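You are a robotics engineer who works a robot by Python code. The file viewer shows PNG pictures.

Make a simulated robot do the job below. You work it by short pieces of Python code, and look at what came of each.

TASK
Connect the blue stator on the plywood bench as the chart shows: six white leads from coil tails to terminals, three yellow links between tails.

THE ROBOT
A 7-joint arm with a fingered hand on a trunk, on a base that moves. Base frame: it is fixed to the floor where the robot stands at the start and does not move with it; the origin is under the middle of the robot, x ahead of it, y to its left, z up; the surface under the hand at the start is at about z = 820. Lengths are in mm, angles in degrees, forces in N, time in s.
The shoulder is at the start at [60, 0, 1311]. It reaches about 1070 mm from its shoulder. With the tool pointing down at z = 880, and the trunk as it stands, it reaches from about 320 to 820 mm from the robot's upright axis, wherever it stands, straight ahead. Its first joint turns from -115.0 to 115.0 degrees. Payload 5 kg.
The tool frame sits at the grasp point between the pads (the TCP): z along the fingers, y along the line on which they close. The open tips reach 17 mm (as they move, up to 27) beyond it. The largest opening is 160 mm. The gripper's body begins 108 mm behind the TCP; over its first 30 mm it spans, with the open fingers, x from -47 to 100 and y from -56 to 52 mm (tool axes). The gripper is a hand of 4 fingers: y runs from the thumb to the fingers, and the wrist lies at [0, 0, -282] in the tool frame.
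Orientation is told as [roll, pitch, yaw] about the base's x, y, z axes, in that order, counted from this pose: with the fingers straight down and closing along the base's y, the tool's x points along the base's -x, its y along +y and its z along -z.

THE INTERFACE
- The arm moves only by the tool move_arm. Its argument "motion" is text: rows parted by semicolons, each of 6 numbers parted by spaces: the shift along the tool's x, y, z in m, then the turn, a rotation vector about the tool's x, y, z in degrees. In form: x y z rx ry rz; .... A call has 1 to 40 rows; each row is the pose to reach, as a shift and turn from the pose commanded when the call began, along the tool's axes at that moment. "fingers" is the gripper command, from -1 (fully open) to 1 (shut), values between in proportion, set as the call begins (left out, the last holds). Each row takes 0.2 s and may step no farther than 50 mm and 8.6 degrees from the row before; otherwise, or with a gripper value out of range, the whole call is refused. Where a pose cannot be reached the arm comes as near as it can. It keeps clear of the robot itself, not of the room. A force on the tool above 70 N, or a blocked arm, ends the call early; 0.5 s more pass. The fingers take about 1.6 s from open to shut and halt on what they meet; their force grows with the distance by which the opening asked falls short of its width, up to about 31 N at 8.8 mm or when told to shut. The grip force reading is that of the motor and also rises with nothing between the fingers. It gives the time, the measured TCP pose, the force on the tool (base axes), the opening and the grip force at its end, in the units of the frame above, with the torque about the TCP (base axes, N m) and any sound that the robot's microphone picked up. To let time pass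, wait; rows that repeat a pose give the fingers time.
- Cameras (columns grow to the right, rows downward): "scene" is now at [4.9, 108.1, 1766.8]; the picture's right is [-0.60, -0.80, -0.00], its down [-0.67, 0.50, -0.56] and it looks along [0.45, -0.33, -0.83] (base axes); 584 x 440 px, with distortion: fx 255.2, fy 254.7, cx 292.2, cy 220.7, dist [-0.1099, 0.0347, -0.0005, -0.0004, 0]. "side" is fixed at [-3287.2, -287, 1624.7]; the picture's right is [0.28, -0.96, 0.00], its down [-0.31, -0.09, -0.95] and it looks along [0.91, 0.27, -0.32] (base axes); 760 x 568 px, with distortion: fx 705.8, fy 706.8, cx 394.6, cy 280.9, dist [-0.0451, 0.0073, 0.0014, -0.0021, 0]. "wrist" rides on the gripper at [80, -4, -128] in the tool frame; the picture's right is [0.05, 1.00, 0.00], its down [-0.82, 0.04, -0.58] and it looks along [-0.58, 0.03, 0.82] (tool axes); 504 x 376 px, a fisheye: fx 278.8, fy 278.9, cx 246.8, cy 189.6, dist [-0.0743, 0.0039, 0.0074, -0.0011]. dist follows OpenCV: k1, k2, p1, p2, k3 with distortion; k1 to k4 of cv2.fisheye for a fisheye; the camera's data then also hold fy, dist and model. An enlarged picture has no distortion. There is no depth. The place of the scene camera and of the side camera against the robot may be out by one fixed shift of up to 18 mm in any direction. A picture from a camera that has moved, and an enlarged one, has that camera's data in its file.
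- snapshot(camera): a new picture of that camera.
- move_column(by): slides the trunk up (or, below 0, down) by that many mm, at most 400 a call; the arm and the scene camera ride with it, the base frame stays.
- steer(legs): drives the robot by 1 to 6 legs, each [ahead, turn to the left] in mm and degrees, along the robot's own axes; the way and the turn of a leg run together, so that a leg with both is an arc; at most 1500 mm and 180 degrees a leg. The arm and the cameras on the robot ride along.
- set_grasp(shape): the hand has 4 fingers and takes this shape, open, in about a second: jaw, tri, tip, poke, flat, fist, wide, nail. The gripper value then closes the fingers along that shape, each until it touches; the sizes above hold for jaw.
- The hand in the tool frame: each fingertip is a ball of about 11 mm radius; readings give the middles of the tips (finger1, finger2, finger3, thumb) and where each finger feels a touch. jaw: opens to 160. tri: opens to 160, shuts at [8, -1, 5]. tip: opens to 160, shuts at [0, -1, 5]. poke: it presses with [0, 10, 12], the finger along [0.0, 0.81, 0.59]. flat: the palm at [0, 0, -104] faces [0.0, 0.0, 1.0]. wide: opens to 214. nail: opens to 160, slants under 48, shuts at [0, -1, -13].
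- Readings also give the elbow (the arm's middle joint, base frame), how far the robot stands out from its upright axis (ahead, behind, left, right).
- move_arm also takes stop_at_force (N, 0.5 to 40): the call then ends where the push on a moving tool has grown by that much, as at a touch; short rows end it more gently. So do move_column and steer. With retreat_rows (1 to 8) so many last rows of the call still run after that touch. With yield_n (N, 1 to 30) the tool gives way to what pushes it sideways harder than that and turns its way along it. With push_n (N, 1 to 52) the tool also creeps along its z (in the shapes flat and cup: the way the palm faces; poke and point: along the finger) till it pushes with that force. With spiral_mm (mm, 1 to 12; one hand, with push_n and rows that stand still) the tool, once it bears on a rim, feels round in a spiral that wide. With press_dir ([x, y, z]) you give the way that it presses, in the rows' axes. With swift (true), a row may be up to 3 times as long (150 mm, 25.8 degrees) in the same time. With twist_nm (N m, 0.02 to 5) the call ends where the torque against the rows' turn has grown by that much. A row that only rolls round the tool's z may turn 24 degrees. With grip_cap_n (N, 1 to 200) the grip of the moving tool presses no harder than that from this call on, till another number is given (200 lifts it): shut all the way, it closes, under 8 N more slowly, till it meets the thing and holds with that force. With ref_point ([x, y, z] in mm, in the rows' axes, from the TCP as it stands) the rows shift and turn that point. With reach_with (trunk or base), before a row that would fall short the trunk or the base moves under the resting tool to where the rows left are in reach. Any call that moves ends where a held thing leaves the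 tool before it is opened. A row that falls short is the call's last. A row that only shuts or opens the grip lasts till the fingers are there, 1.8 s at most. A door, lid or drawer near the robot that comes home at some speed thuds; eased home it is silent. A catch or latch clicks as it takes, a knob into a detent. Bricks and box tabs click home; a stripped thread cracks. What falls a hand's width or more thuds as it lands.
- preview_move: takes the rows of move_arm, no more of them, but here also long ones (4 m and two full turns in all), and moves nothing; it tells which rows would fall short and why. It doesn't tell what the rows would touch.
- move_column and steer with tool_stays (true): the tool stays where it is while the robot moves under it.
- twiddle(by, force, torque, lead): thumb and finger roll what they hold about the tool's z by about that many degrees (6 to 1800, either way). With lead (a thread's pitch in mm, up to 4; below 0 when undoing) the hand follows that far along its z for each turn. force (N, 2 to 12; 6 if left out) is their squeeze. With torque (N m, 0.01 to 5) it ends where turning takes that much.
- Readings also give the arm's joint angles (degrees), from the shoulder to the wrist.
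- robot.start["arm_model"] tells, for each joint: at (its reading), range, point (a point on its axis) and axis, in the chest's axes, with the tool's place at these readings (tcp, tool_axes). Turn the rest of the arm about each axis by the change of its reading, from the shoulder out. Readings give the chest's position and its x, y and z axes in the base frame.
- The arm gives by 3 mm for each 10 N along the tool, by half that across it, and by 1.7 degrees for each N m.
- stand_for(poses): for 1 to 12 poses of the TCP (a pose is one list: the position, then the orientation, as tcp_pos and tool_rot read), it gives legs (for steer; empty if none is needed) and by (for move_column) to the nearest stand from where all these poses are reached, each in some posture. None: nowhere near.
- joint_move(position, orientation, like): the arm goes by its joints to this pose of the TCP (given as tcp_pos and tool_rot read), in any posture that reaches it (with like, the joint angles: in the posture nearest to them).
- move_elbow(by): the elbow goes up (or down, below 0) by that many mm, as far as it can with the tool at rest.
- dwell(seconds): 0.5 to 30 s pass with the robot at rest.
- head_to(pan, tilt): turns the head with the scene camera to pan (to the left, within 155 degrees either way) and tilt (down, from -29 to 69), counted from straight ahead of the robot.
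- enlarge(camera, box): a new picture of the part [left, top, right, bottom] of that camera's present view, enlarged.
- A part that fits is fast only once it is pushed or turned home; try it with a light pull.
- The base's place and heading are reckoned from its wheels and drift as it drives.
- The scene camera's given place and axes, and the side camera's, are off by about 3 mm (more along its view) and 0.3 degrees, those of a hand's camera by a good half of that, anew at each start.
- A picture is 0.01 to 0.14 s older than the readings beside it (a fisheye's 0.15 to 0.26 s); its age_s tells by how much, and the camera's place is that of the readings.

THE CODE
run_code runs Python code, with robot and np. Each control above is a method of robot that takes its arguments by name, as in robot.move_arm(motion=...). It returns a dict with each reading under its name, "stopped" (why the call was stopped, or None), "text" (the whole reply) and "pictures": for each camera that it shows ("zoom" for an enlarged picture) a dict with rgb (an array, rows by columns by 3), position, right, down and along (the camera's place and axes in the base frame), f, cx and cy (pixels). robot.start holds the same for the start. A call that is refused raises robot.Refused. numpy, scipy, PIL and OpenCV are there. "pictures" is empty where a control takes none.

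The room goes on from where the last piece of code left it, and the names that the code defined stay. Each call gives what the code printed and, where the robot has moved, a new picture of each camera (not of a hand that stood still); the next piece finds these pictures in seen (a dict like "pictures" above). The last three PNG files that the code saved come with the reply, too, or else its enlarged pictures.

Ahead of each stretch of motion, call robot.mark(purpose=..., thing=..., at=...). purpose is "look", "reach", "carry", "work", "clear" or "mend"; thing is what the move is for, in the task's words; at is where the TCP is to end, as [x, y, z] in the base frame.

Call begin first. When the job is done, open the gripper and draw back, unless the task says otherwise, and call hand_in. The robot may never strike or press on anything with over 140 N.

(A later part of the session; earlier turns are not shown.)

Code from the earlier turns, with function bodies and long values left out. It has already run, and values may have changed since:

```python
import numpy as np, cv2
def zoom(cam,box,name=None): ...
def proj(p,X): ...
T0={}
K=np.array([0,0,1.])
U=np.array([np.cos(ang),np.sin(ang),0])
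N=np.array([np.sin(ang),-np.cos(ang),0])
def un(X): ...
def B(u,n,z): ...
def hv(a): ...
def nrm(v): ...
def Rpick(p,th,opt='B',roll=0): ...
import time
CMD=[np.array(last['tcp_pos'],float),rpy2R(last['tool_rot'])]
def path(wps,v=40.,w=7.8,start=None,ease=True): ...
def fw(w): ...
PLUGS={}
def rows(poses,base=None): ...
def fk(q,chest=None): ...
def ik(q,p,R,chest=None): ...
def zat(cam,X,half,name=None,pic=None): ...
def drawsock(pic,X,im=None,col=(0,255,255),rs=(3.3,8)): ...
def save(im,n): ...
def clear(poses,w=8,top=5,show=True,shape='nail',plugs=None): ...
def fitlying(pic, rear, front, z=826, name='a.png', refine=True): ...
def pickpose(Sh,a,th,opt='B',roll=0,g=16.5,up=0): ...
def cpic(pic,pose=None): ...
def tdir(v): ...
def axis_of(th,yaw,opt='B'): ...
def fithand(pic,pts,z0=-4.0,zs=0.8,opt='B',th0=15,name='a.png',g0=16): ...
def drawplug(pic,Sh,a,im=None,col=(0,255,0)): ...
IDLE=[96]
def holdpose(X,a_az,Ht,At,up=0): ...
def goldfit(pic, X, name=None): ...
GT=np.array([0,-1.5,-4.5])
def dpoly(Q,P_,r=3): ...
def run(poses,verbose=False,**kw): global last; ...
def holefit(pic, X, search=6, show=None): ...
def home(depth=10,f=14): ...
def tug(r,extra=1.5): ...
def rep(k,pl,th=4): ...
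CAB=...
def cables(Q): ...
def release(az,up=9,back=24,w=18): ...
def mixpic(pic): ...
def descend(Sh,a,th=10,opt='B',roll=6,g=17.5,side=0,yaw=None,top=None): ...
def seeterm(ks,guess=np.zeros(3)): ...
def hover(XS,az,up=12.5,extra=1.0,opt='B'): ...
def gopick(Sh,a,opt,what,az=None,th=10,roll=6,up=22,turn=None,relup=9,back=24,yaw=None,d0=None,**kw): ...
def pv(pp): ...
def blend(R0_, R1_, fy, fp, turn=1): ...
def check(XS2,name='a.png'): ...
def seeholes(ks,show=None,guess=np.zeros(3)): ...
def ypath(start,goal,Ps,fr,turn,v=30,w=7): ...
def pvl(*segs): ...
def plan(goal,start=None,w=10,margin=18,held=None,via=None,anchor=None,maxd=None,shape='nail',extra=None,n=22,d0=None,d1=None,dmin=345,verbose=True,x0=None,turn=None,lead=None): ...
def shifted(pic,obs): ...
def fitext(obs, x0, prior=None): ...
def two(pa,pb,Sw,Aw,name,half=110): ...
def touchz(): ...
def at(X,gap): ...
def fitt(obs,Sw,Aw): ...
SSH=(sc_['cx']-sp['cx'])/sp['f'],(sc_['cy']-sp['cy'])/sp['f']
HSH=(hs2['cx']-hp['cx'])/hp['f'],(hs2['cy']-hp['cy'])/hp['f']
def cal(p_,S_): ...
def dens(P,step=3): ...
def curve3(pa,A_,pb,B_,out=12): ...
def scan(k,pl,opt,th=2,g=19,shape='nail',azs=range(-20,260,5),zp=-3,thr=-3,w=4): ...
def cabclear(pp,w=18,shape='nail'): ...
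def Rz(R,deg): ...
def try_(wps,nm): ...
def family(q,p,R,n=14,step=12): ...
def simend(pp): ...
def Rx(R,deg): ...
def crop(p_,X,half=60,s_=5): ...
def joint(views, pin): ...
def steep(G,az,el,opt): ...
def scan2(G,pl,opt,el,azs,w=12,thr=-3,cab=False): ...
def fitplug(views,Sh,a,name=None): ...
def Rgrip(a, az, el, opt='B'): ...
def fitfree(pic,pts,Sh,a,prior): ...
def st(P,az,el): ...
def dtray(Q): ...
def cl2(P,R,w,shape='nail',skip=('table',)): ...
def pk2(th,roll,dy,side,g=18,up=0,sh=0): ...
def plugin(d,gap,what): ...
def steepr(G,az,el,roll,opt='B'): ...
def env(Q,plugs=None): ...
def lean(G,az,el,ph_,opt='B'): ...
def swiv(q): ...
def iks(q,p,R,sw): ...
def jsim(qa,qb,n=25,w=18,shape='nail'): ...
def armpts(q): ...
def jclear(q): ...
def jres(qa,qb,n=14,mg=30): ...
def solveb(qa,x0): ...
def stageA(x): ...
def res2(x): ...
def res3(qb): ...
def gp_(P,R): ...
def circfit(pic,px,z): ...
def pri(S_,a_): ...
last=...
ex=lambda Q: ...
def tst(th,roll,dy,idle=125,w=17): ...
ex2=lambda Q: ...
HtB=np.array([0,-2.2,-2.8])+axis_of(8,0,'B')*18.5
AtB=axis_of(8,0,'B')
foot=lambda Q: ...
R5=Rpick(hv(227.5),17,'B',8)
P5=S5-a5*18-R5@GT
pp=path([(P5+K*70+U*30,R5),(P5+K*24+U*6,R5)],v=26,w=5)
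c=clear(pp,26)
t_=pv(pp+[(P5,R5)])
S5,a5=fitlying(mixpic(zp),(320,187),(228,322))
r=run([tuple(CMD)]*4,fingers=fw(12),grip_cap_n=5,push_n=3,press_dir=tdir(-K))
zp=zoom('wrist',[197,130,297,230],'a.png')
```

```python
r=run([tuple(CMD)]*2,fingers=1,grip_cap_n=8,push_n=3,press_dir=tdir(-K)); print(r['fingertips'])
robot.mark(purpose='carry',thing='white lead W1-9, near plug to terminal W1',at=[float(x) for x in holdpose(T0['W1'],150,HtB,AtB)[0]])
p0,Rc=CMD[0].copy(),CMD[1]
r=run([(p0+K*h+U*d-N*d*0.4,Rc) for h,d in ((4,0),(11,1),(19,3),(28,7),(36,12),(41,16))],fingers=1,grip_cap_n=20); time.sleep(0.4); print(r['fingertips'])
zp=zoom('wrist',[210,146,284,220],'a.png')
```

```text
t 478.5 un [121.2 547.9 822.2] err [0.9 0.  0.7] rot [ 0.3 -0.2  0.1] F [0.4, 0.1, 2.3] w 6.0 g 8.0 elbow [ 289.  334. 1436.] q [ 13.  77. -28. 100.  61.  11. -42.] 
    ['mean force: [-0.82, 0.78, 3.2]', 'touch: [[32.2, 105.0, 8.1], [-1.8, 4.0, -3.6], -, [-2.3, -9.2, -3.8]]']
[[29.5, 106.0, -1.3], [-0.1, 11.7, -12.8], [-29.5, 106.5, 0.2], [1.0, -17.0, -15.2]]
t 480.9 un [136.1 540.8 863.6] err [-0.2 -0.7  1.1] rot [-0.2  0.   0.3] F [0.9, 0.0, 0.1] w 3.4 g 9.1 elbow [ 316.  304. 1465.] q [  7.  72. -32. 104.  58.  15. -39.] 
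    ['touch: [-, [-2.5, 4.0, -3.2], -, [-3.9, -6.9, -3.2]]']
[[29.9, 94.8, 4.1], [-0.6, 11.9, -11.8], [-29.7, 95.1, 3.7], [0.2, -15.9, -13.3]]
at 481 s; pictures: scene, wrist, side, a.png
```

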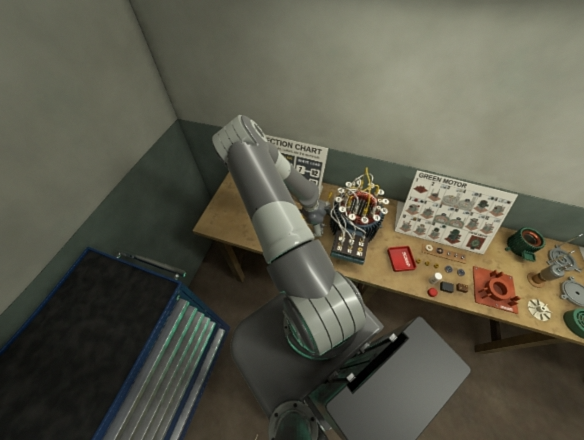

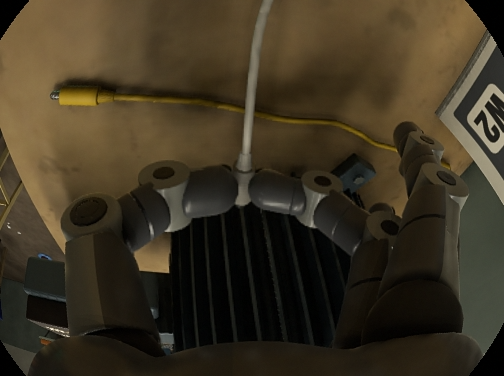

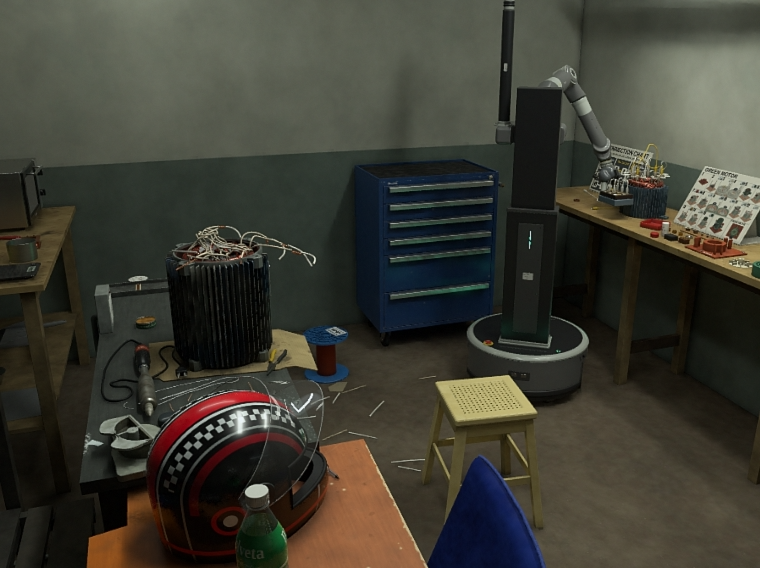

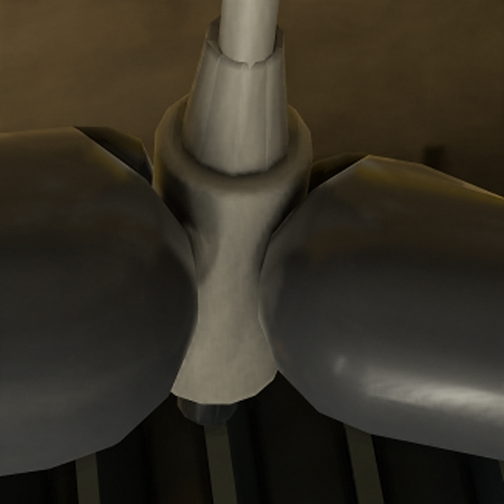

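```python
pts={'rear':[(154,150),(168,112),(312,155),(298,115),(195,188),(235,198),(280,190)],'front':[(174,393),(200,403),(235,403),(262,391),(277,376)],'cone':[(205,40),(218,58),(250,66),(282,48)],'tip':[(207,426),(182,412),(234,413)]}
Ht,At=fithand(zp,pts,z0=touchz()-0.6,zs=0.6,opt='B',th0=15,g0=18); IDLE[0]=96
cand={}
for azw,ld in ((145,None),(155,None),(145,0.6),(145,-0.6)):
    print(azw,ld,cl2(*holdpose(T0['W1'],azw,Ht,At),2,skip=()))
    pe=holdpose(T0['W1']+hv(azw)*8,azw,Ht,At,up=24)
    wpc=plan(pe,w=4,held=(Ht,At),d0=K+U*0.4-N*0.3,d1=-K*0.6-hv(azw)*0.4,extra=cables,lead=ld); ppc=path(wpc,v=28,w=6.8); cand[azw,ld]=ppc; clear(ppc,4); print(cabclear(ppc,4))
    rr=robot.preview_move(motion=rows(ppc+[holdpose(T0['W1'],azw,Ht,At,up=-5)])); print(len(ppc),rr['text'][:260] if ld else rr['text'])
    q=np.array(last['joint angles']); o=[]
    for i,(p_,R_) in enumerate(ppc):
        q,e=ik(q,p_,R_)
        if i%5==4: o.append(q.round().tolist())
    print(o,q.round())
```

```text
g 17.2 y -2.3 z -3.0 tilt 15.9 yaw -1.5 rms 1.2 pin [-23.3  -2.9   3.7]
145 None [(7.1, 'board', 'th'), (9.7, 'plugV1', 'th'), (33.1, 'plugV2', 'f2')]
cost 47.2 mid [[150.0, 478.0, 935.0], [93.0, 411.0, 984.0], [-5.0, 401.0, 997.0]]
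clear: stator-idle 16@0, labels-idle 18@9, plugV1-th 21@21, board-th 31@21, plugU1-f2 32@12
20id 19id 19id 19id 20id 22id 24id 22id 18id 19id 19id 22id 22id 29f2 30f2 29f2 31f2 29th 28th 25th 21th 19th
22 every row is in reach
fingertips at the last pose, as now bent (base frame): [[168.0, -467.0, 982.0], [195.0, -386.0, 956.0], [153.0, -459.0, 925.0], [209.0, -361.0, 955.0]]
[[65.0, 63.0, 20.0, 129.0, 24.0, -49.0, -20.0], [101.0, 74.0, 19.0, 139.0, -31.0, -66.0, 2.0], [125.0, 78.0, 11.0, 132.0, -69.0, -71.0, 44.0], [135.0, 81.0, 15.0, 128.0, -65.0, -70.0, 71.0]] [136.  82.  17. 130. -60. -68.  72.]
155 None [(7.1, 'board', 'th'), (15.4, 'plugV1', 'th'), (30.5, 'plugV2', 'f2')]
cost 45.3 mid [[147.0, 476.0, 935.0], [90.0, 409.0, 985.0], [-7.0, 402.0, 997.0]]
clear: stator-idle 16@0, labels-idle 18@11, plugV1-th 26@20, board-th 31@19, plugU1-f2 31@12
20id 19id 19id 19id 20id 22id 23id 21id 19id 19id 19id 24f2 22id 29f2 28f2 30f2 31th 31th 29th 26th 24th
21 every row is in reach
fingertips at the last pose, as now bent (base frame): [[184.0, -473.0, 982.0], [196.0, -388.0, 956.0], [168.0, -467.0, 925.0], [206.0, -362.0, 955.0]]
[[67.0, 63.0, 21.0, 129.0, 22.0, -48.0, -22.0], [108.0, 73.0, 20.0, 139.0, -39.0, -57.0, 0.0], [130.0, 76.0, 15.0, 129.0, -81.0, -62.0, 52.0], [136.0, 80.0, 18.0, 124.0, -78.0, -62.0, 81.0]] [136.  80.  18. 125. -77. -61.  82.]
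145 0.6 [(7.1, 'board', 'th'), (9.7, 'plugV1', 'th'), (33.1, 'plugV2', 'f2')]
cost 68.2 mid [[166.0, 431.0, 1016.0], [62.0, 401.0, 1058.0], [-39.0, 417.0, 1020.0]]
clear: plug1-idle 12@11, plug12-idle 14@12, stator-idle 15@0, labels-idle 16@6, plugV1-th 21@23
22id 24id 24id 22id 19id 20id 24id 25id 28id 28id 24id 9id 11id 21id 39id 54f2 51th 48th 43th 37th 31th 26th 21th 19th
24 every row is in reach
fingertips at the last pose, as now bent (base frame): [[168.0, -467.0, 982.0], [195.0, -386.0, 956.0], [153.0, -459.0, 925.0], [209.0, -361.0, 955.0]]
[[-1.0, 59.0, -38.0, 117.0, 55.0, 28.0, -32.0], [9.0, 38.0, -42.0, 135.0, 60.0, 36.0, -39.0], [48.0, 41.0, -35.0, 139.0, 81.0, 56.0, -81.0], [81.0, 62.0, -19.0, 137.0, 90.0, 93.0, -125.0]] [ 100.   79.   -6.  130.   79.  112. -152.]
145 -0.6 [(7.1, 'board', 'th'), (9.7, 'plugV1', 'th'), (33.1, 'plugV2', 'f2')]
cost 49.6 mid [[168.0, 460.0, 996.0], [105.0, 403.0, 1058.0], [-4.0, 398.0, 1038.0]]
clear: stator-idle 16@0, labels-idle 18@6, plugV1-th 21@20, plug1-idle 21@10, plug2-idle 24@9
20id 18id 19id 22id 25id 30id 31id 30id 30id 23id 20id 23id 23id 33id 45id 54f2 52th 43th 34th 24th 19th
21 every row is in reach
fingertips at the last pose, as now bent (base frame): [[168.0, -467.0, 982.0], [195.0, -386.0, 956.0], [153.0, -459.0, 925.0], [209.0, -361.0, 955.0]]
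[[42.0, 46.0, -3.0, 122.0, 65.0, 11.0, -64.0], [88.0, 39.0, 18.0, 138.0, 73.0, 31.0, -98.0], [117.0, 55.0, 13.0, 135.0, 65.0, 56.0, -117.0], [134.0, 80.0, 16.0, 130.0, 81.0, 68.0, -142.0]] [ 135.   82.   16.  130.   82.   69. -145.]
at 481 s; pictures: scene, wrist, side, a.png
```

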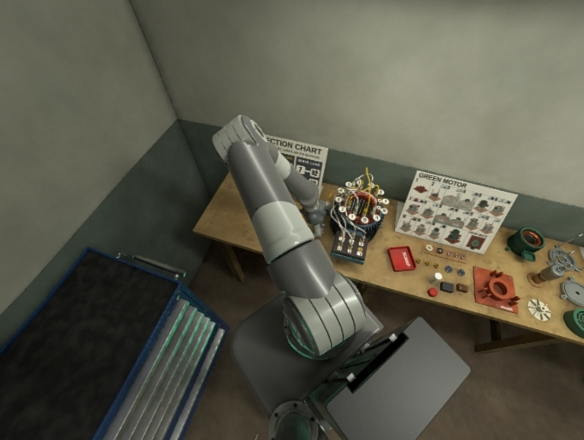

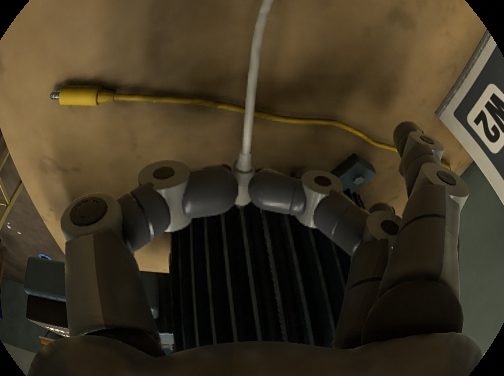

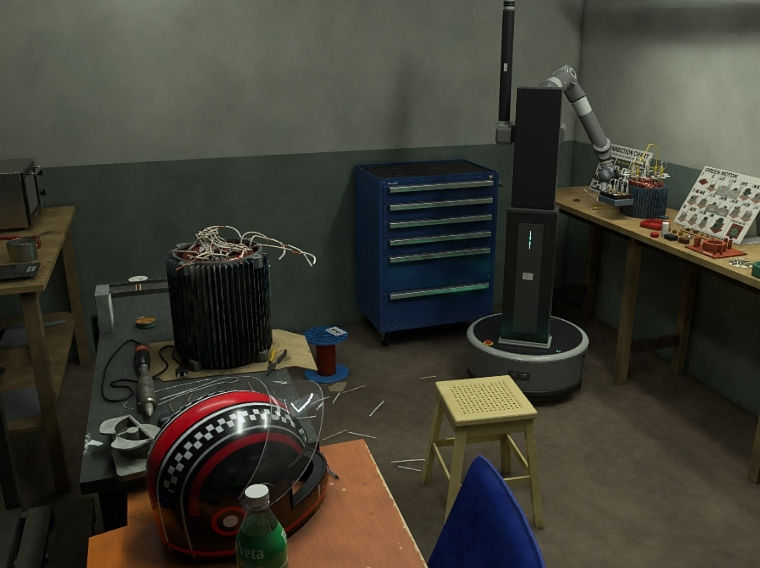

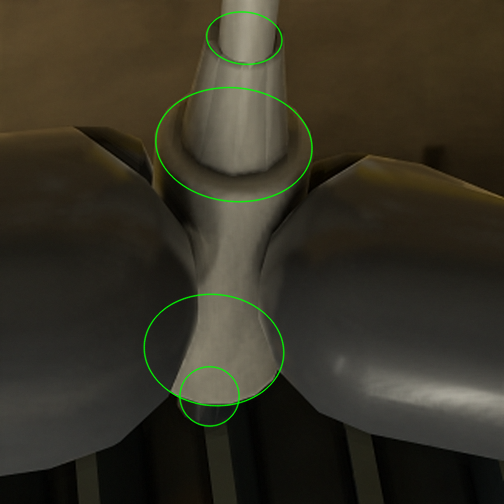

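```python
AZ=145; ppc=cand[145,None]
r=run(ppc,fingers=1,grip_cap_n=20); time.sleep(0.5)
zp=zoom('wrist',[210,146,284,220],'a.png'); zh=zat('scene',B(120,500,900),60,'b.png'); zs=zat('side',T0['W1']+K*15,20,'c.png')
```

```text
t 485.9 un [-50.4 426.6 981.4] err [-0.9 -0.6  2.1] rot [ 0.1  0.1 -0.2] F [-0.5, -0.4, 0.3] w 1.5 g 8.8 elbow [-238.  289. 1424.] q [ 103.   78.   -4.  130.  -31. -108.   98.] 
    ['touch: [-, [-2.7, 3.3, -2.0], -, [-2.4, -8.5, -1.6]]']
at 486 s; pictures: scene, wrist, side, a.png, b.png, c.png
```

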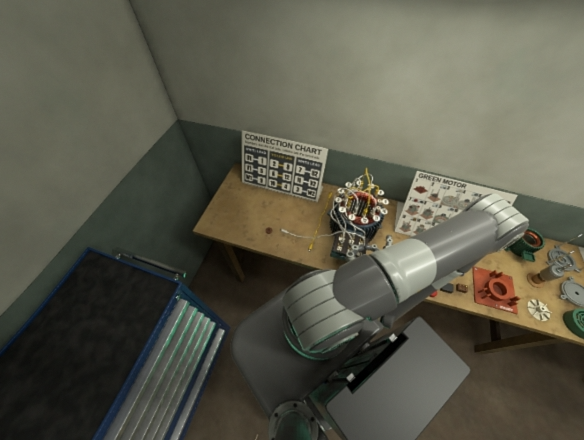

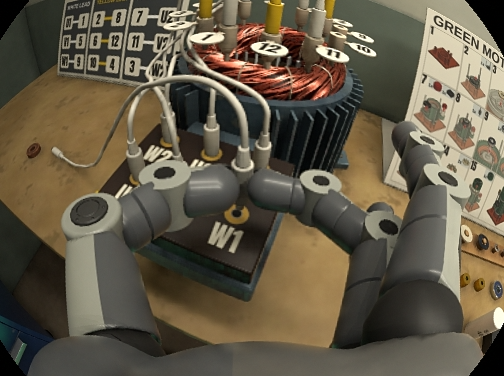

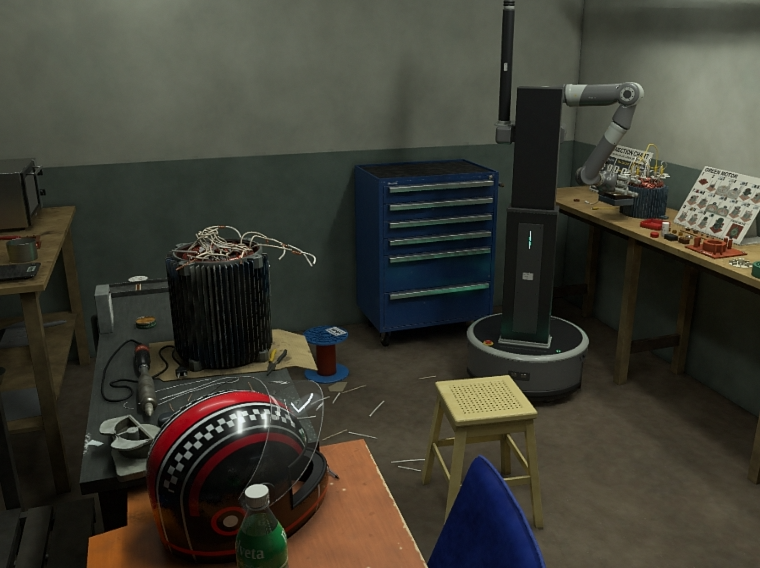

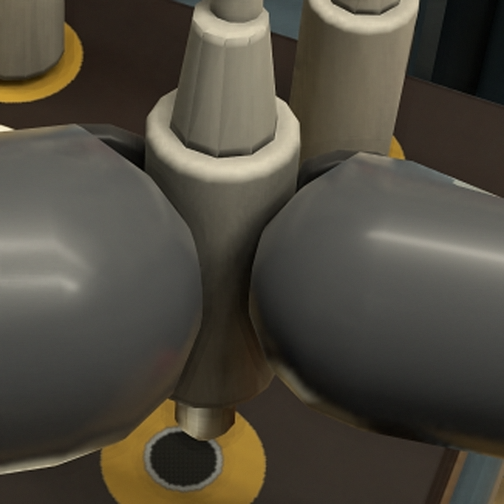

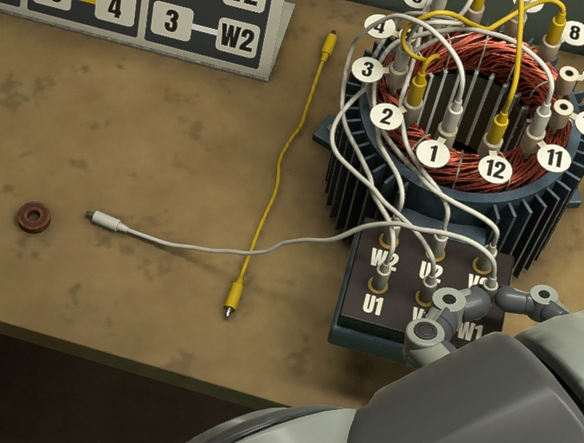

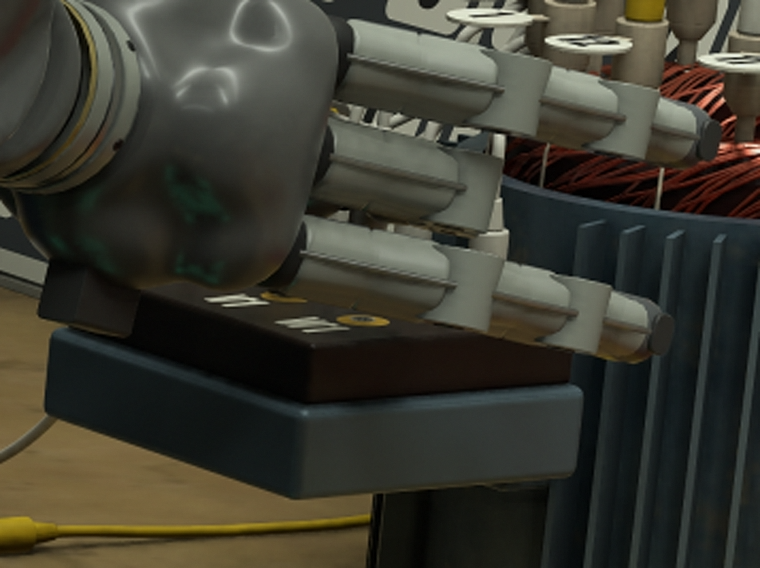

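```python
pts={'rear':[(146,128),(160,98),(300,135),(285,100),(178,170),(218,180),(268,168)],'front':[(176,399),(205,408),(240,403),(264,390),(274,375)],'cone':[(193,20),(205,38),(235,44),(267,27)],'tip':[(204,440),(179,425),(231,427)]}
Ht,At=fithand(zp,pts,z0=touchz()-0.6,zs=0.6,opt='B',th0=10,g0=17)
XS=seeterm(['W1']); pw=robot.snapshot(camera='wrist')['pictures']['wrist']
z1=cpic(zat('wrist',T0['W1'],40,None,pw)); save(drawsock(z1,XS),'b.png')
Sw=CMD[0]+CMD[1]@Ht; Aw=CMD[1]@At; print(un(Sw-T0['W1']),un(Aw*100))
hs=cal(zat('scene',T0['W1']+K*20,18),HSH); ch_=crop(hs,T0['W1']+K*25+N*10,130,3); im=drawplug(ch_,Sw,Aw)
for k in ('W1','V1','V2','U2'): im=drawsock(ch_,T0[k],im,rs=(8,))
save(im,'c.png')
zu=cpic(zat('wrist',T0['U2'],40,None,pw)); 
for k in ('U2','V2'):
    X,rad=goldfit(cpic(zat('wrist',T0[k],40,None,pw)),T0[k]); print(k,un(X-T0[k]),rad)
```

```text
g 17.7 y -3.0 z -1.6 tilt 10.8 yaw -0.4 rms 1.6 pin [-24.2  -3.1   3.1]
W1 [-46.1 429.7 938.8] shift [-0.6 -1.5  0. ] r 6.42 hole [ 1.1 -2.4  0. ] r 3.16 score 28
pic minus CMD [-0.7  0.3  1.9]
[-2.5 -7.8 23.2] [ -4.8  -7.6 -99.6]
U2 [ 0.4 -3.   0. ] 5.9424339481426305
V2 [-6.1 -0.4  0. ] 1.2145951483889221
at 486 s; pictures: a.png, b.png, c.png
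```

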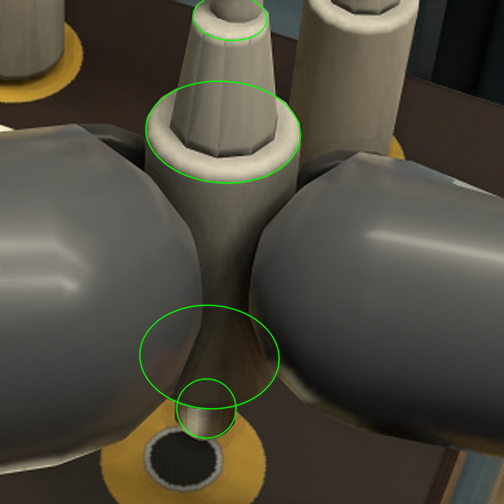

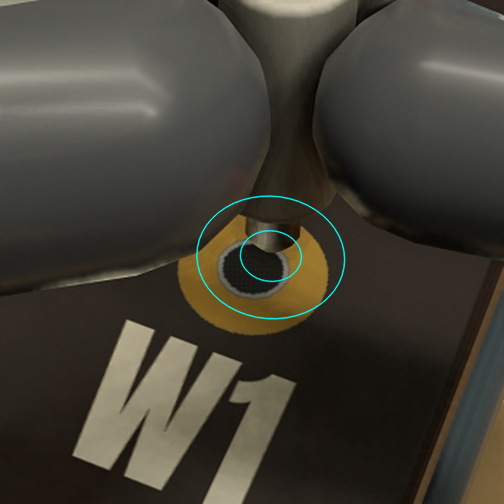

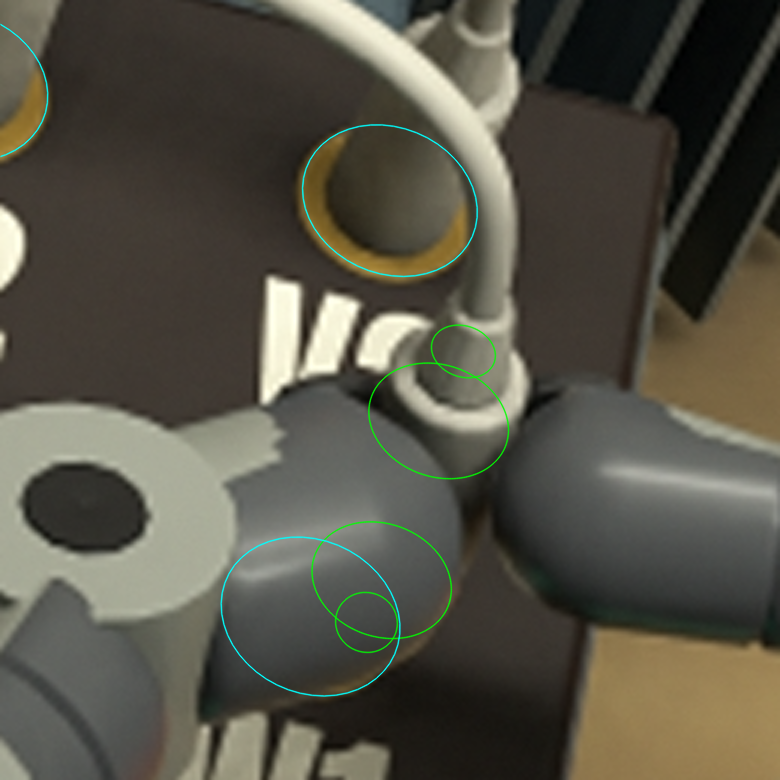

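```python
X2,r2_,s2=holefit(z1,T0['W1']+0.5*U-3.9*N,search=1.5); print(un(X2-T0['W1']),r2_,s2)
dq=proj(z1,T0['W1'])[0]-proj(z1,X2)[0]
off=joint([(z1,T0['W1'],dq),(ch_,Sw-25.8*Aw,(25,-48))],Sw)
rd=nrm(X2-z1['position']); dz=0.5*off[2]+0.5*1.9; XS=X2+rd*(dz/-rd[2]); print('XS',un(XS-T0['W1']))
r=hover(XS,AZ,up=13.5,extra=0.5); d,gap=check(XS)
Sw=CMD[0]+CMD[1]@Ht; Aw=CMD[1]@At; off=T0['W1']-XS
ss=cal(zat('side',T0['W1']+K*15,14),SSH); cs_=crop(ss,T0['W1']+K*18,100,4); im=drawsock(cs_,T0['W1'],drawplug(cs_,Sw+off,Aw)); save(np.hstack([cs_['rgb'],im]),'b.png')
hs=cal(zat('scene',T0['W1']+K*20,18),HSH); ch_=crop(hs,T0['W1']+K*25+N*10,130,3); im=drawplug(ch_,Sw+off,Aw)
for k in ('W1','V1','V2','U2'): im=drawsock(ch_,T0[k],im,rs=(8,))
save(im,'c.png')
```

```text
[ 0.5 -3.9  0. ] 3.1550688309344928 28.16227496394074
pin is off by [-0.9  3.5  1.7] res [ 0.3 -0.6 -0.3  0.6]
XS [ 0.9 -2.7 -1.8]
t 487.4 un [-47.4 430.7 971. ] err [-0.5 -0.5  3.1] rot [-0.  -0.   0.2] F [0.1, 0.9, -0.3] w 1.5 g 9.3 elbow [-232.  303. 1389.] q [ 101.   84.   -5.  125.  -27. -117.  104.] 
    ['touch: [-, [-2.4, 3.7, -1.7], -, [-3.0, -7.9, -2.4]]']
socket [-44.6 428.5 937. ] offset [ 0.   0.  -6.5]
at 487 s; pictures: scene, wrist, side, a.png, b.png, c.png
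```

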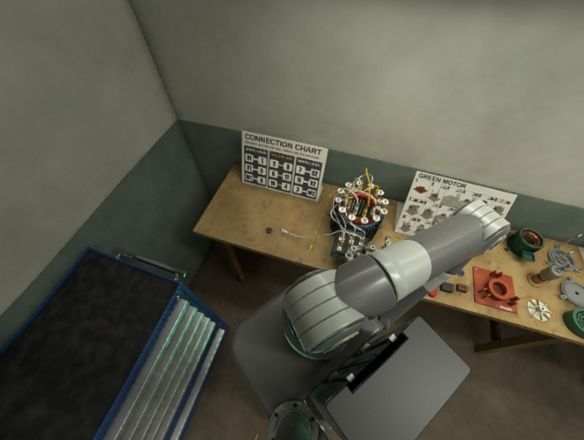

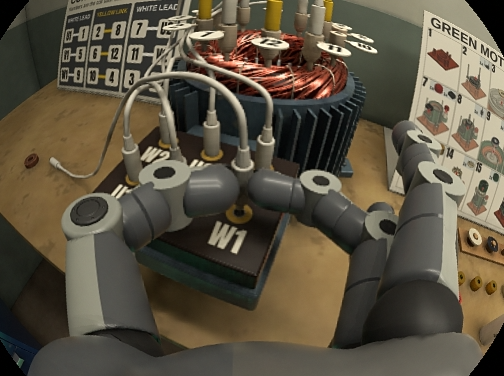

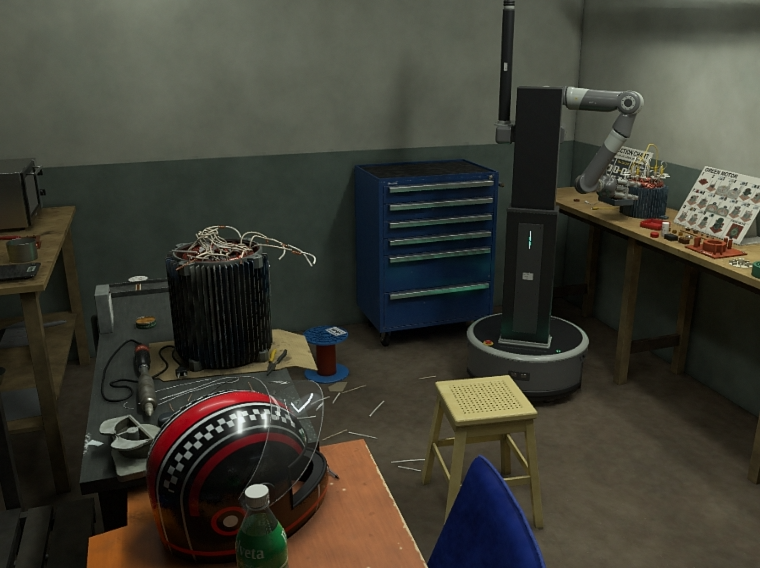

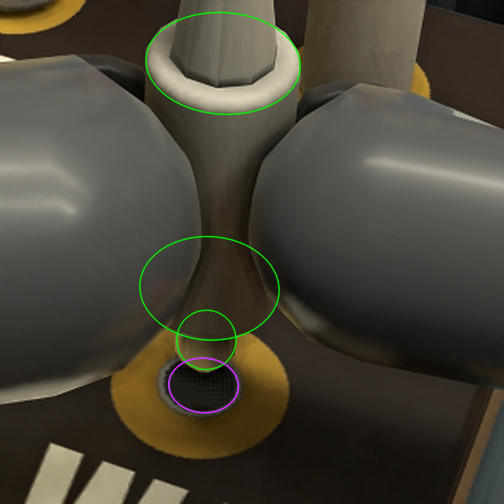

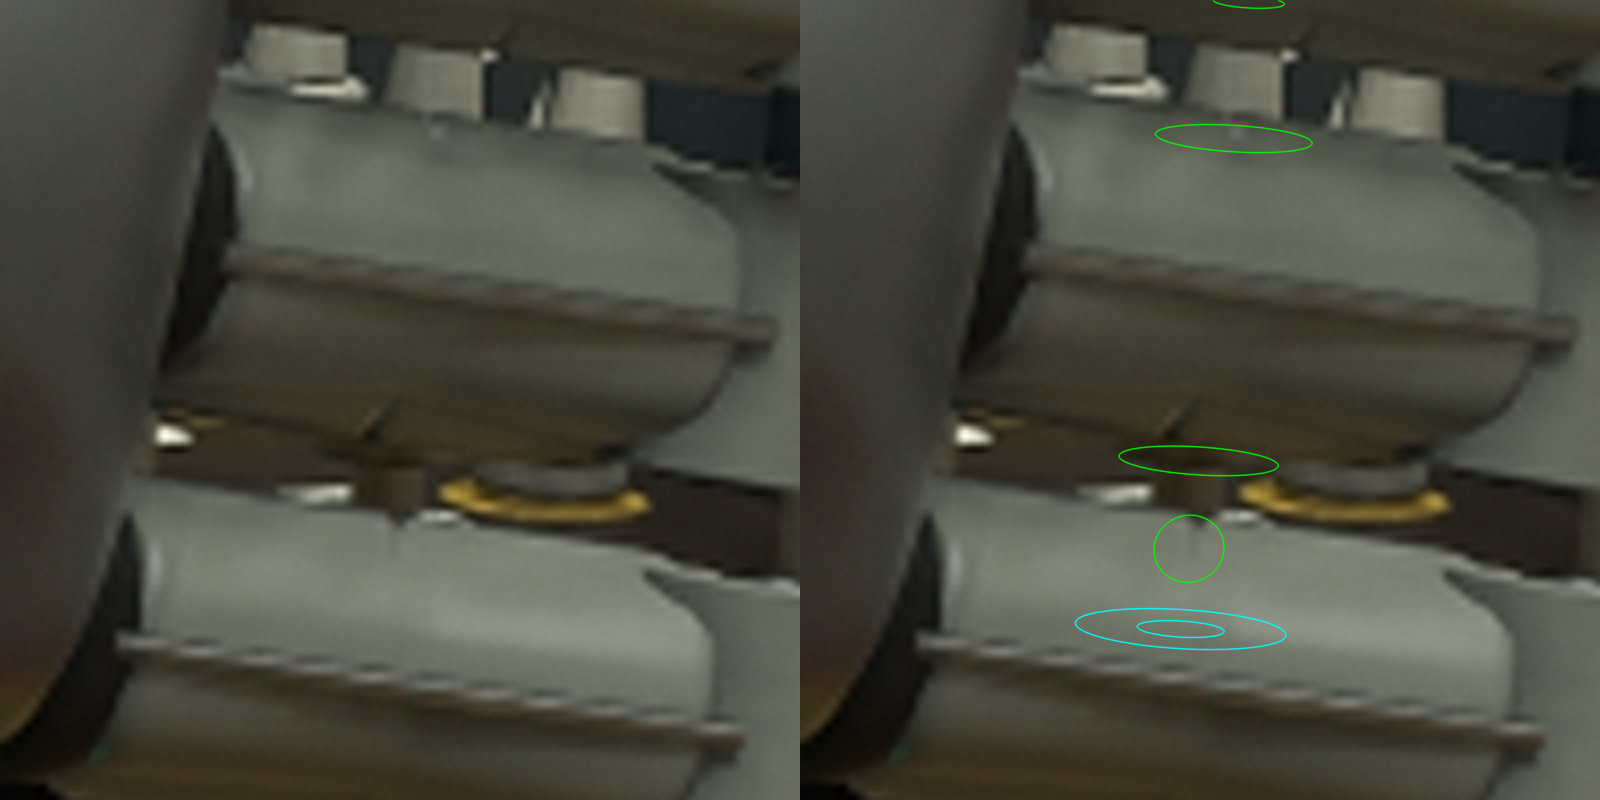

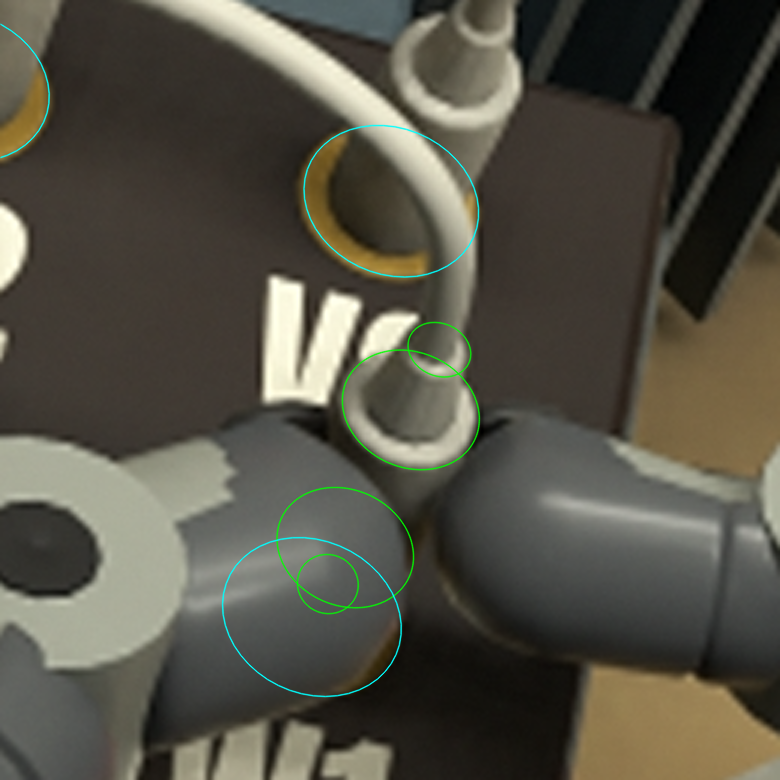

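```python
cb=cpic(zoom('wrist',[210,156,284,230])); pin=Sw+7*Aw
e=joint([(cb,pin,(4,-1)),(cs_,pin,(-3,-6)),(ch_,pin,(1,-7))],pin)
r,ok=plugin(d-e*[1,1,0],gap+e[2],'white lead W1-9 into terminal W1'); print(ok)
zp=zoom('wrist',[210,156,284,230],'a.png'); zh=zat('scene',B(150,500,880),56,'b.png'); zs=zat('side',B(120,450,880),32,'c.png')
```

```text
pin is off by [-0.   0.   0.5] res [-0.3 -0.2  0.3  0.   0.1  0.4]
t 489.8 un [-47.  431.7 963.7] err [-0.2  0.6 -0. ] rot [-0.1 -0.1  0.2] F [-0.9, -0.8, -0.4] w 1.5 g 16.5 elbow [-229.  301. 1381.] q [ 101.   85.   -5.  124.  -27. -117.  104.] STOP stopped in row 9: the force on the tool changed by as much as was aske
    ['touch: [-, [-2.6, 3.7, -1.9], -, [-1.2, -8.8, -1.8]]']
went [ 0.  -0.  -4.2]
pin in by about -0.1
NOT IN
False
at 490 s; pictures: scene, wrist, side, a.png, b.png, c.png
```

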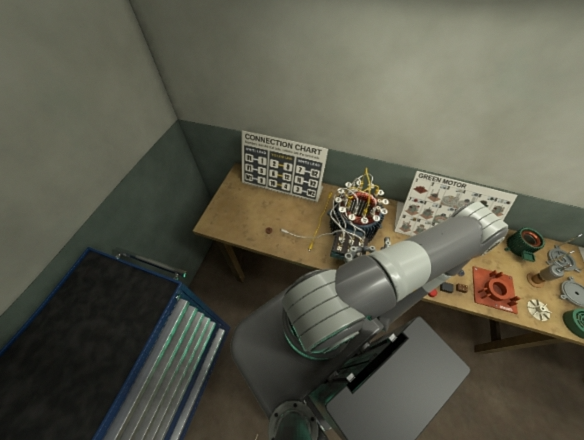

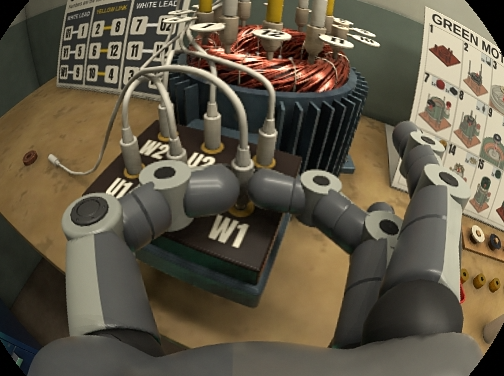

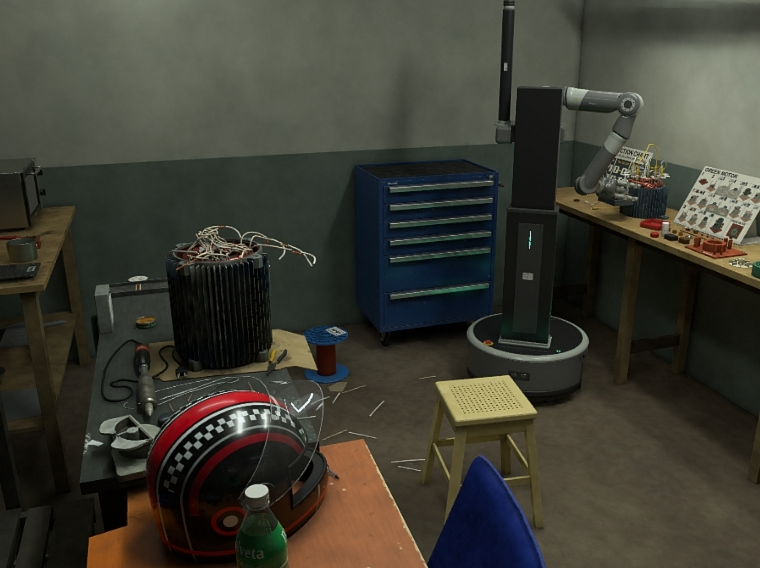

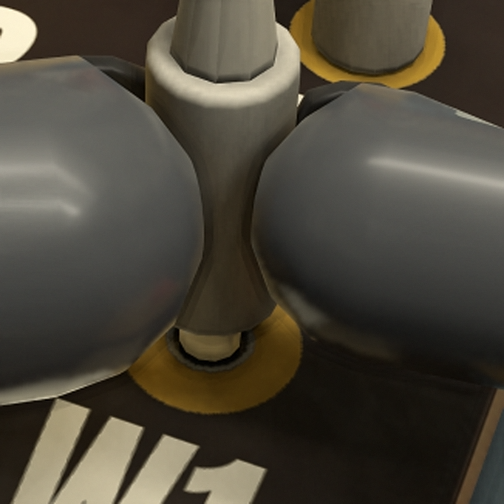

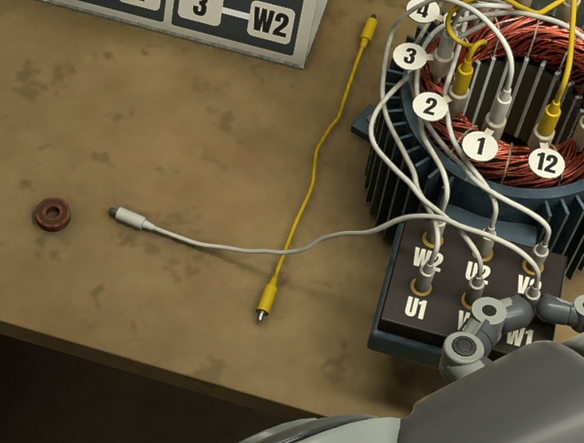

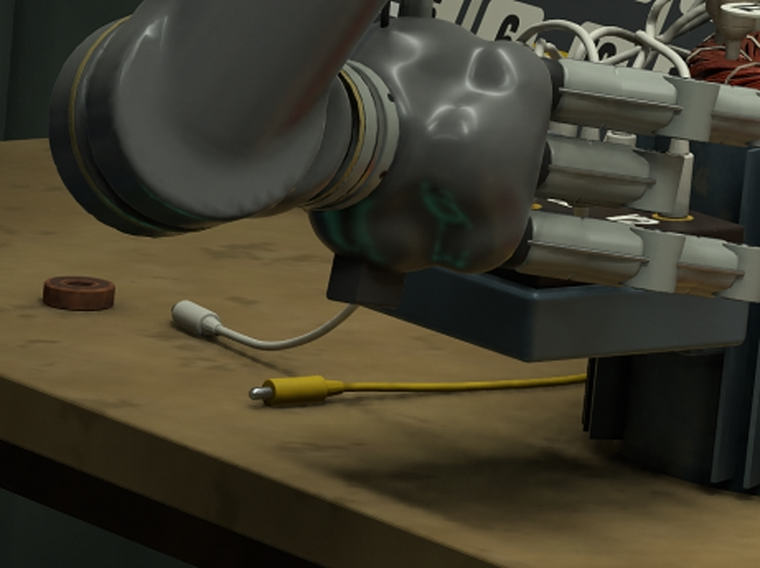

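```python
r=home(12,f=14); ok='snap' in r['text']
if ok: r=tug(r)
time.sleep(0.2); print(ok)
zp=zoom('wrist',[210,156,284,230],'a.png'); zh=zat('scene',B(150,500,880),56,'b.png'); zs=zat('side',B(200,450,850),22,'c.png')
```

```text
t 492.1 un [-47.4 430.3 955.2] err [-0.5 -0.8  3.5] rot [-0.2 -0.3  0.3] F [-0.3, 0.4, 8.9] w 1.3 g 20.0 elbow [-232.  299. 1369.] q [ 101.   86.   -5.  123.  -28. -117.  104.] 
    ['touch: [-, [0.2, 4.2, -1.8], -, [-1.0, -8.0, -2.1]]', 'heard: snap']
went [  0.   0. -12.]
t 493.1 un [-46.  431.7 956.5] err [0.8 0.5 0.1] rot [-0.1 -0.1  0.2] F [-0.1, 1.9, -5.5] w 0.9 g 19.9 elbow [-236.  302. 1374.] q [ 101.   86.   -5.  123.  -28. -117.  104.] 
    ['mean force: [0.21, 0.54, -5.52]', 'touch: [-, [1.0, 3.8, -0.9], -, [-0.3, -7.3, -2.3]]']
True
at 493 s; pictures: scene, wrist, side, a.png, b.png, c.png
```

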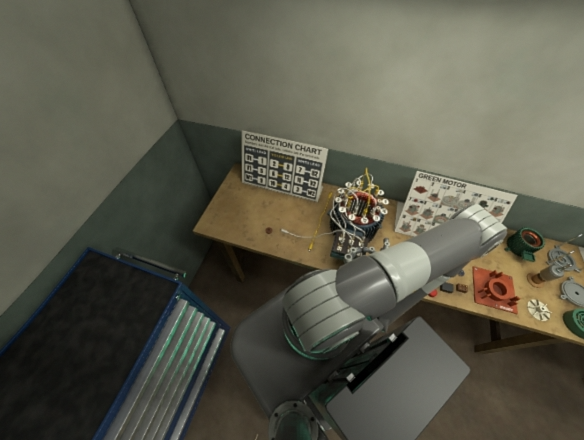

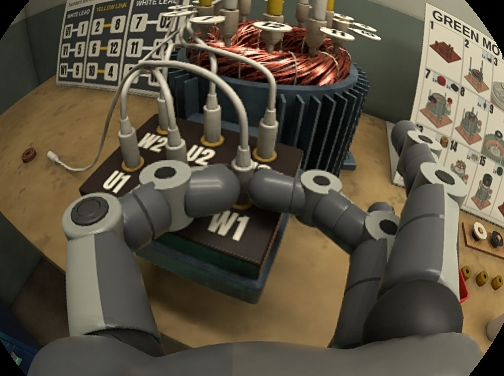

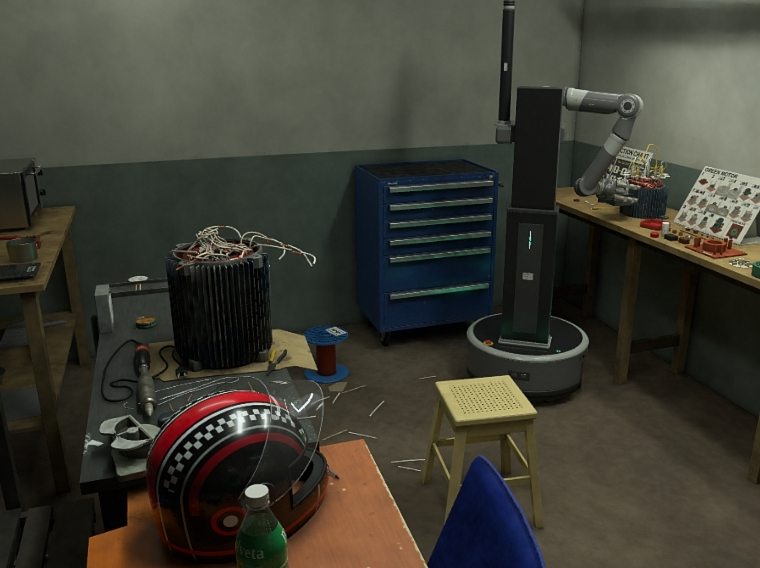

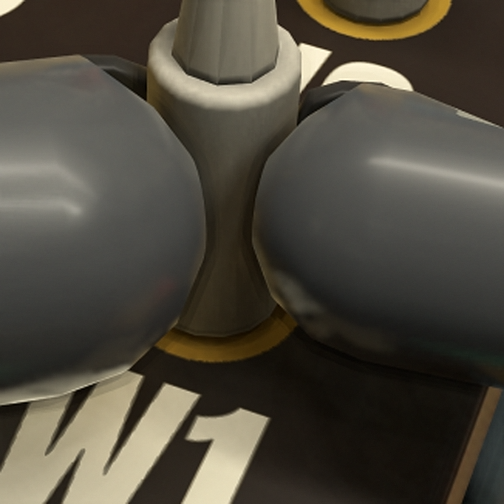

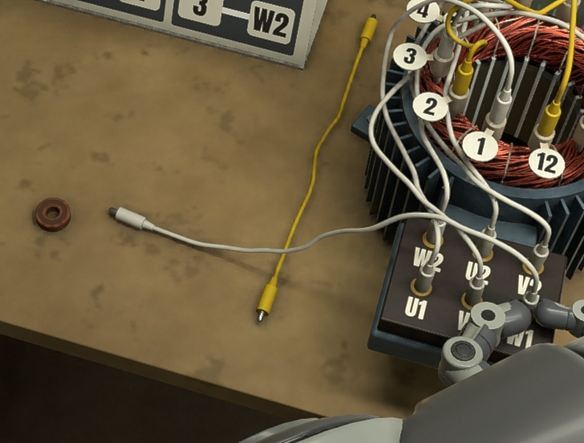

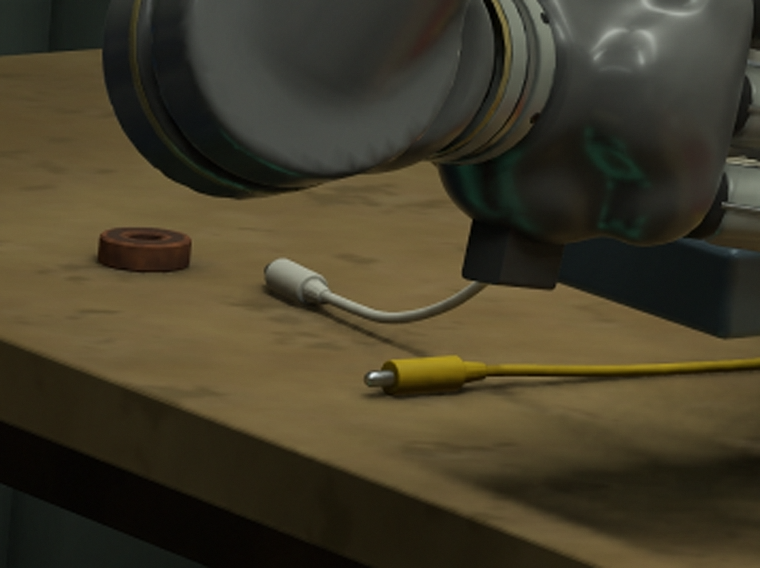

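```python
PLUGS['W1']=1; zhc=cal(zh,HSH); Sf,af=fitlying(zhc,(143,222),(118,214),name=None,refine=False); azf=np.degrees(np.arctan2(af[1],af[0]))
CAB['L5']=np.array([(-46,431,976),(-35,436,1000),(0,450,1008),(50,455,985),(100,455,920),(160,455,860),(220,462,830)])
IDLE[0]=125; rel=release(AZ,up=9,back=24); p0,Rc=rel[-1]
pg=pickpose(Sf,af,8,'B',6,g=19,up=24)
wp=plan(pg,start=rel[-1],w=18,extra=cables,d0=K+hv(AZ)*0.8,d1=-K,margin=26)
pp=path(wp,start=rel[-1],v=36,w=7.5); print(len(pp)); clear(pp,18); print(cabclear(pp,18)); print(pvl(rel,pp))
HtB=np.array([0,-2.2,-2.5])+axis_of(5,0,'B')*19; AtB=axis_of(5,0,'B'); IDLE[0]=96
pkf=pickpose(Sf,af,8,'B',6,g=19,up=40); pe=holdpose(T0[9]+hv(208)*8,208,HtB,AtB,up=24)
ex=lambda Q: np.min([dpoly(Q,c,6) for k,c in CAB.items() if k!='L5'],0)
for ld in (0.7,0.2):
    wpc=plan(pe,start=pkf,w=4,held=(HtB,AtB),d0=K,d1=-K*0.8-hv(208)*0.3,extra=ex,turn=1,lead=ld,via=[(0.55,B(20,560,1190),0.08)],anchor=B(-46,431,990),maxd=350,margin=22)
    ppc=path(wpc,start=pkf,v=30,w=7.2); print(len(ppc)); clear(ppc,4); print(cabclear(ppc,4))
    print(pvl(rel,pp,[pkf],ppc,[holdpose(T0[9],208,HtB,AtB,up=-5)]))
    q=np.array(last['joint angles'])
    for i,(p_,R_) in enumerate(rel+pp+[pkf]+ppc):
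        q,e=ik(q,p_,R_)
        if i%8==7: print(un(p_).round(),q.round(),un(fk(q)[3][3]).round())
    print(q.round())
IDLE[0]=125
```

```text
shoulder [307.8 482.2 826. ] dir 33.0
cost 1232.6 mid [[4.0, 406.0, 968.0], [148.0, 414.0, 958.0], [238.0, 446.0, 930.0]]
25
clear: plugU1-th 15@5, plugW1-f2 19@3, board-th 19@5, plugV1-th 21@4, table-th 25@24
24th 21th 21th 16f2 20th 15th 24f2 28f2 44th 55th 64f2 73f2 80f2 86f2 90f2 94f2 92f2 88f2 83f2 77f2 70f2 64f2 60f2 58f2 57f2
every row is in reach
cost 127.7 mid [[184.0, 504.0, 1054.0], [48.0, 551.0, 1161.0], [-56.0, 605.0, 1147.0]]
31
clear: labels-idle 27@30, plug8-f2 28@30, plug11-th 31@30, tails-th 32@30, plug2-idle 39@11
63ca 67ca 72ca 77ca 73id 69id 63id 55id 49id 49id 44id 24id 15id 24id 17id 20id 29id 42id 48f2 45f2 46f2 48th 48th 50th 51th 44th 36th 30th 28th 27f2 25f2
would fall short: row 24, 25, 26, 27, 28, 29, 30, 31, 32 (row 24: the arm would meet the robot's body; short by 4.0 mm and 1.0 degrees; another postur
[-65. 410. 969.] [  99.   79.   -8.  133.  -22. -112.  101.] [-223.  308. 1421.]
[114. 409. 962.] [ 126.  149.   43.  130.   41. -173.   78.] [-105.  114. 1035.]
[242. 449. 926.] [   3.  171.  189.  109.   41. -172.  106.] [ 126.  101. 1007.]
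[289. 480. 862.] [  16.  164.  199.   99.   72. -156.   92.] [ 127.  151. 1020.]
[ 212.  496. 1017.] [  87.  130.  109.  110.  142. -176.  100.] [ -81.  312. 1144.]
[  80.  538. 1146.] [ 107.  126.  116.  127.  164. -199.   59.] [-183.  263. 1171.]
[ -50.  601. 1152.] [ 115.  144.  144.  107.  209. -232.    0.] [-157.  178. 1086.]
[ 105.  131.  141.   44.  240. -223.  -57.]
cost 120.0 mid [[181.0, 509.0, 1049.0], [46.0, 554.0, 1157.0], [-56.0, 604.0, 1147.0]]
30
clear: labels-idle 27@29, plug8-f2 28@29, plug11-th 31@29, tails-th 32@29, table-idle 45@0
65ca 72ca 83ca 81id 78id 70id 63id 56id 58id 47id 30id 29id 32id 36id 40id 47id 48f2 45f2 46f2 45th 45th 45th 44th 45th 36th 30th 26th 26th 27f2 25f2
would fall short: row 31, 32 (row 31: joint 7 at its end (1 is at the shoulder); short by 5.0 mm and 3.0 degrees; another posture of the arm reaches t
[-65. 410. 969.] [  99.   79.   -8.  133.  -22. -112.  101.] [-223.  308. 1421.]
[114. 409. 962.] [ 126.  149.   43.  130.   41. -173.   78.] [-105.  114. 1035.]
[242. 449. 926.] [   3.  171.  189.  109.   41. -172.  106.] [ 126.  101. 1007.]
[289. 480. 862.] [  16.  164.  199.   99.   72. -156.   92.] [ 127.  151. 1020.]
[ 187.  508. 1042.] [ -20.  132.  249.  115.   58. -212.   49.] [ 329.  146. 1136.]
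[  42.  556. 1159.] [  -6.  124.  254.  137.   89. -222.  -17.] [ 317.  225. 1175.]
[ -66.  612. 1136.] [  46.   78.  298.  103.   56. -206. -119.] [  74.  417. 1444.]
[  80.   93.  332.   44.   22. -199. -123.]
at 493 s; pictures: scene, wrist, side
```

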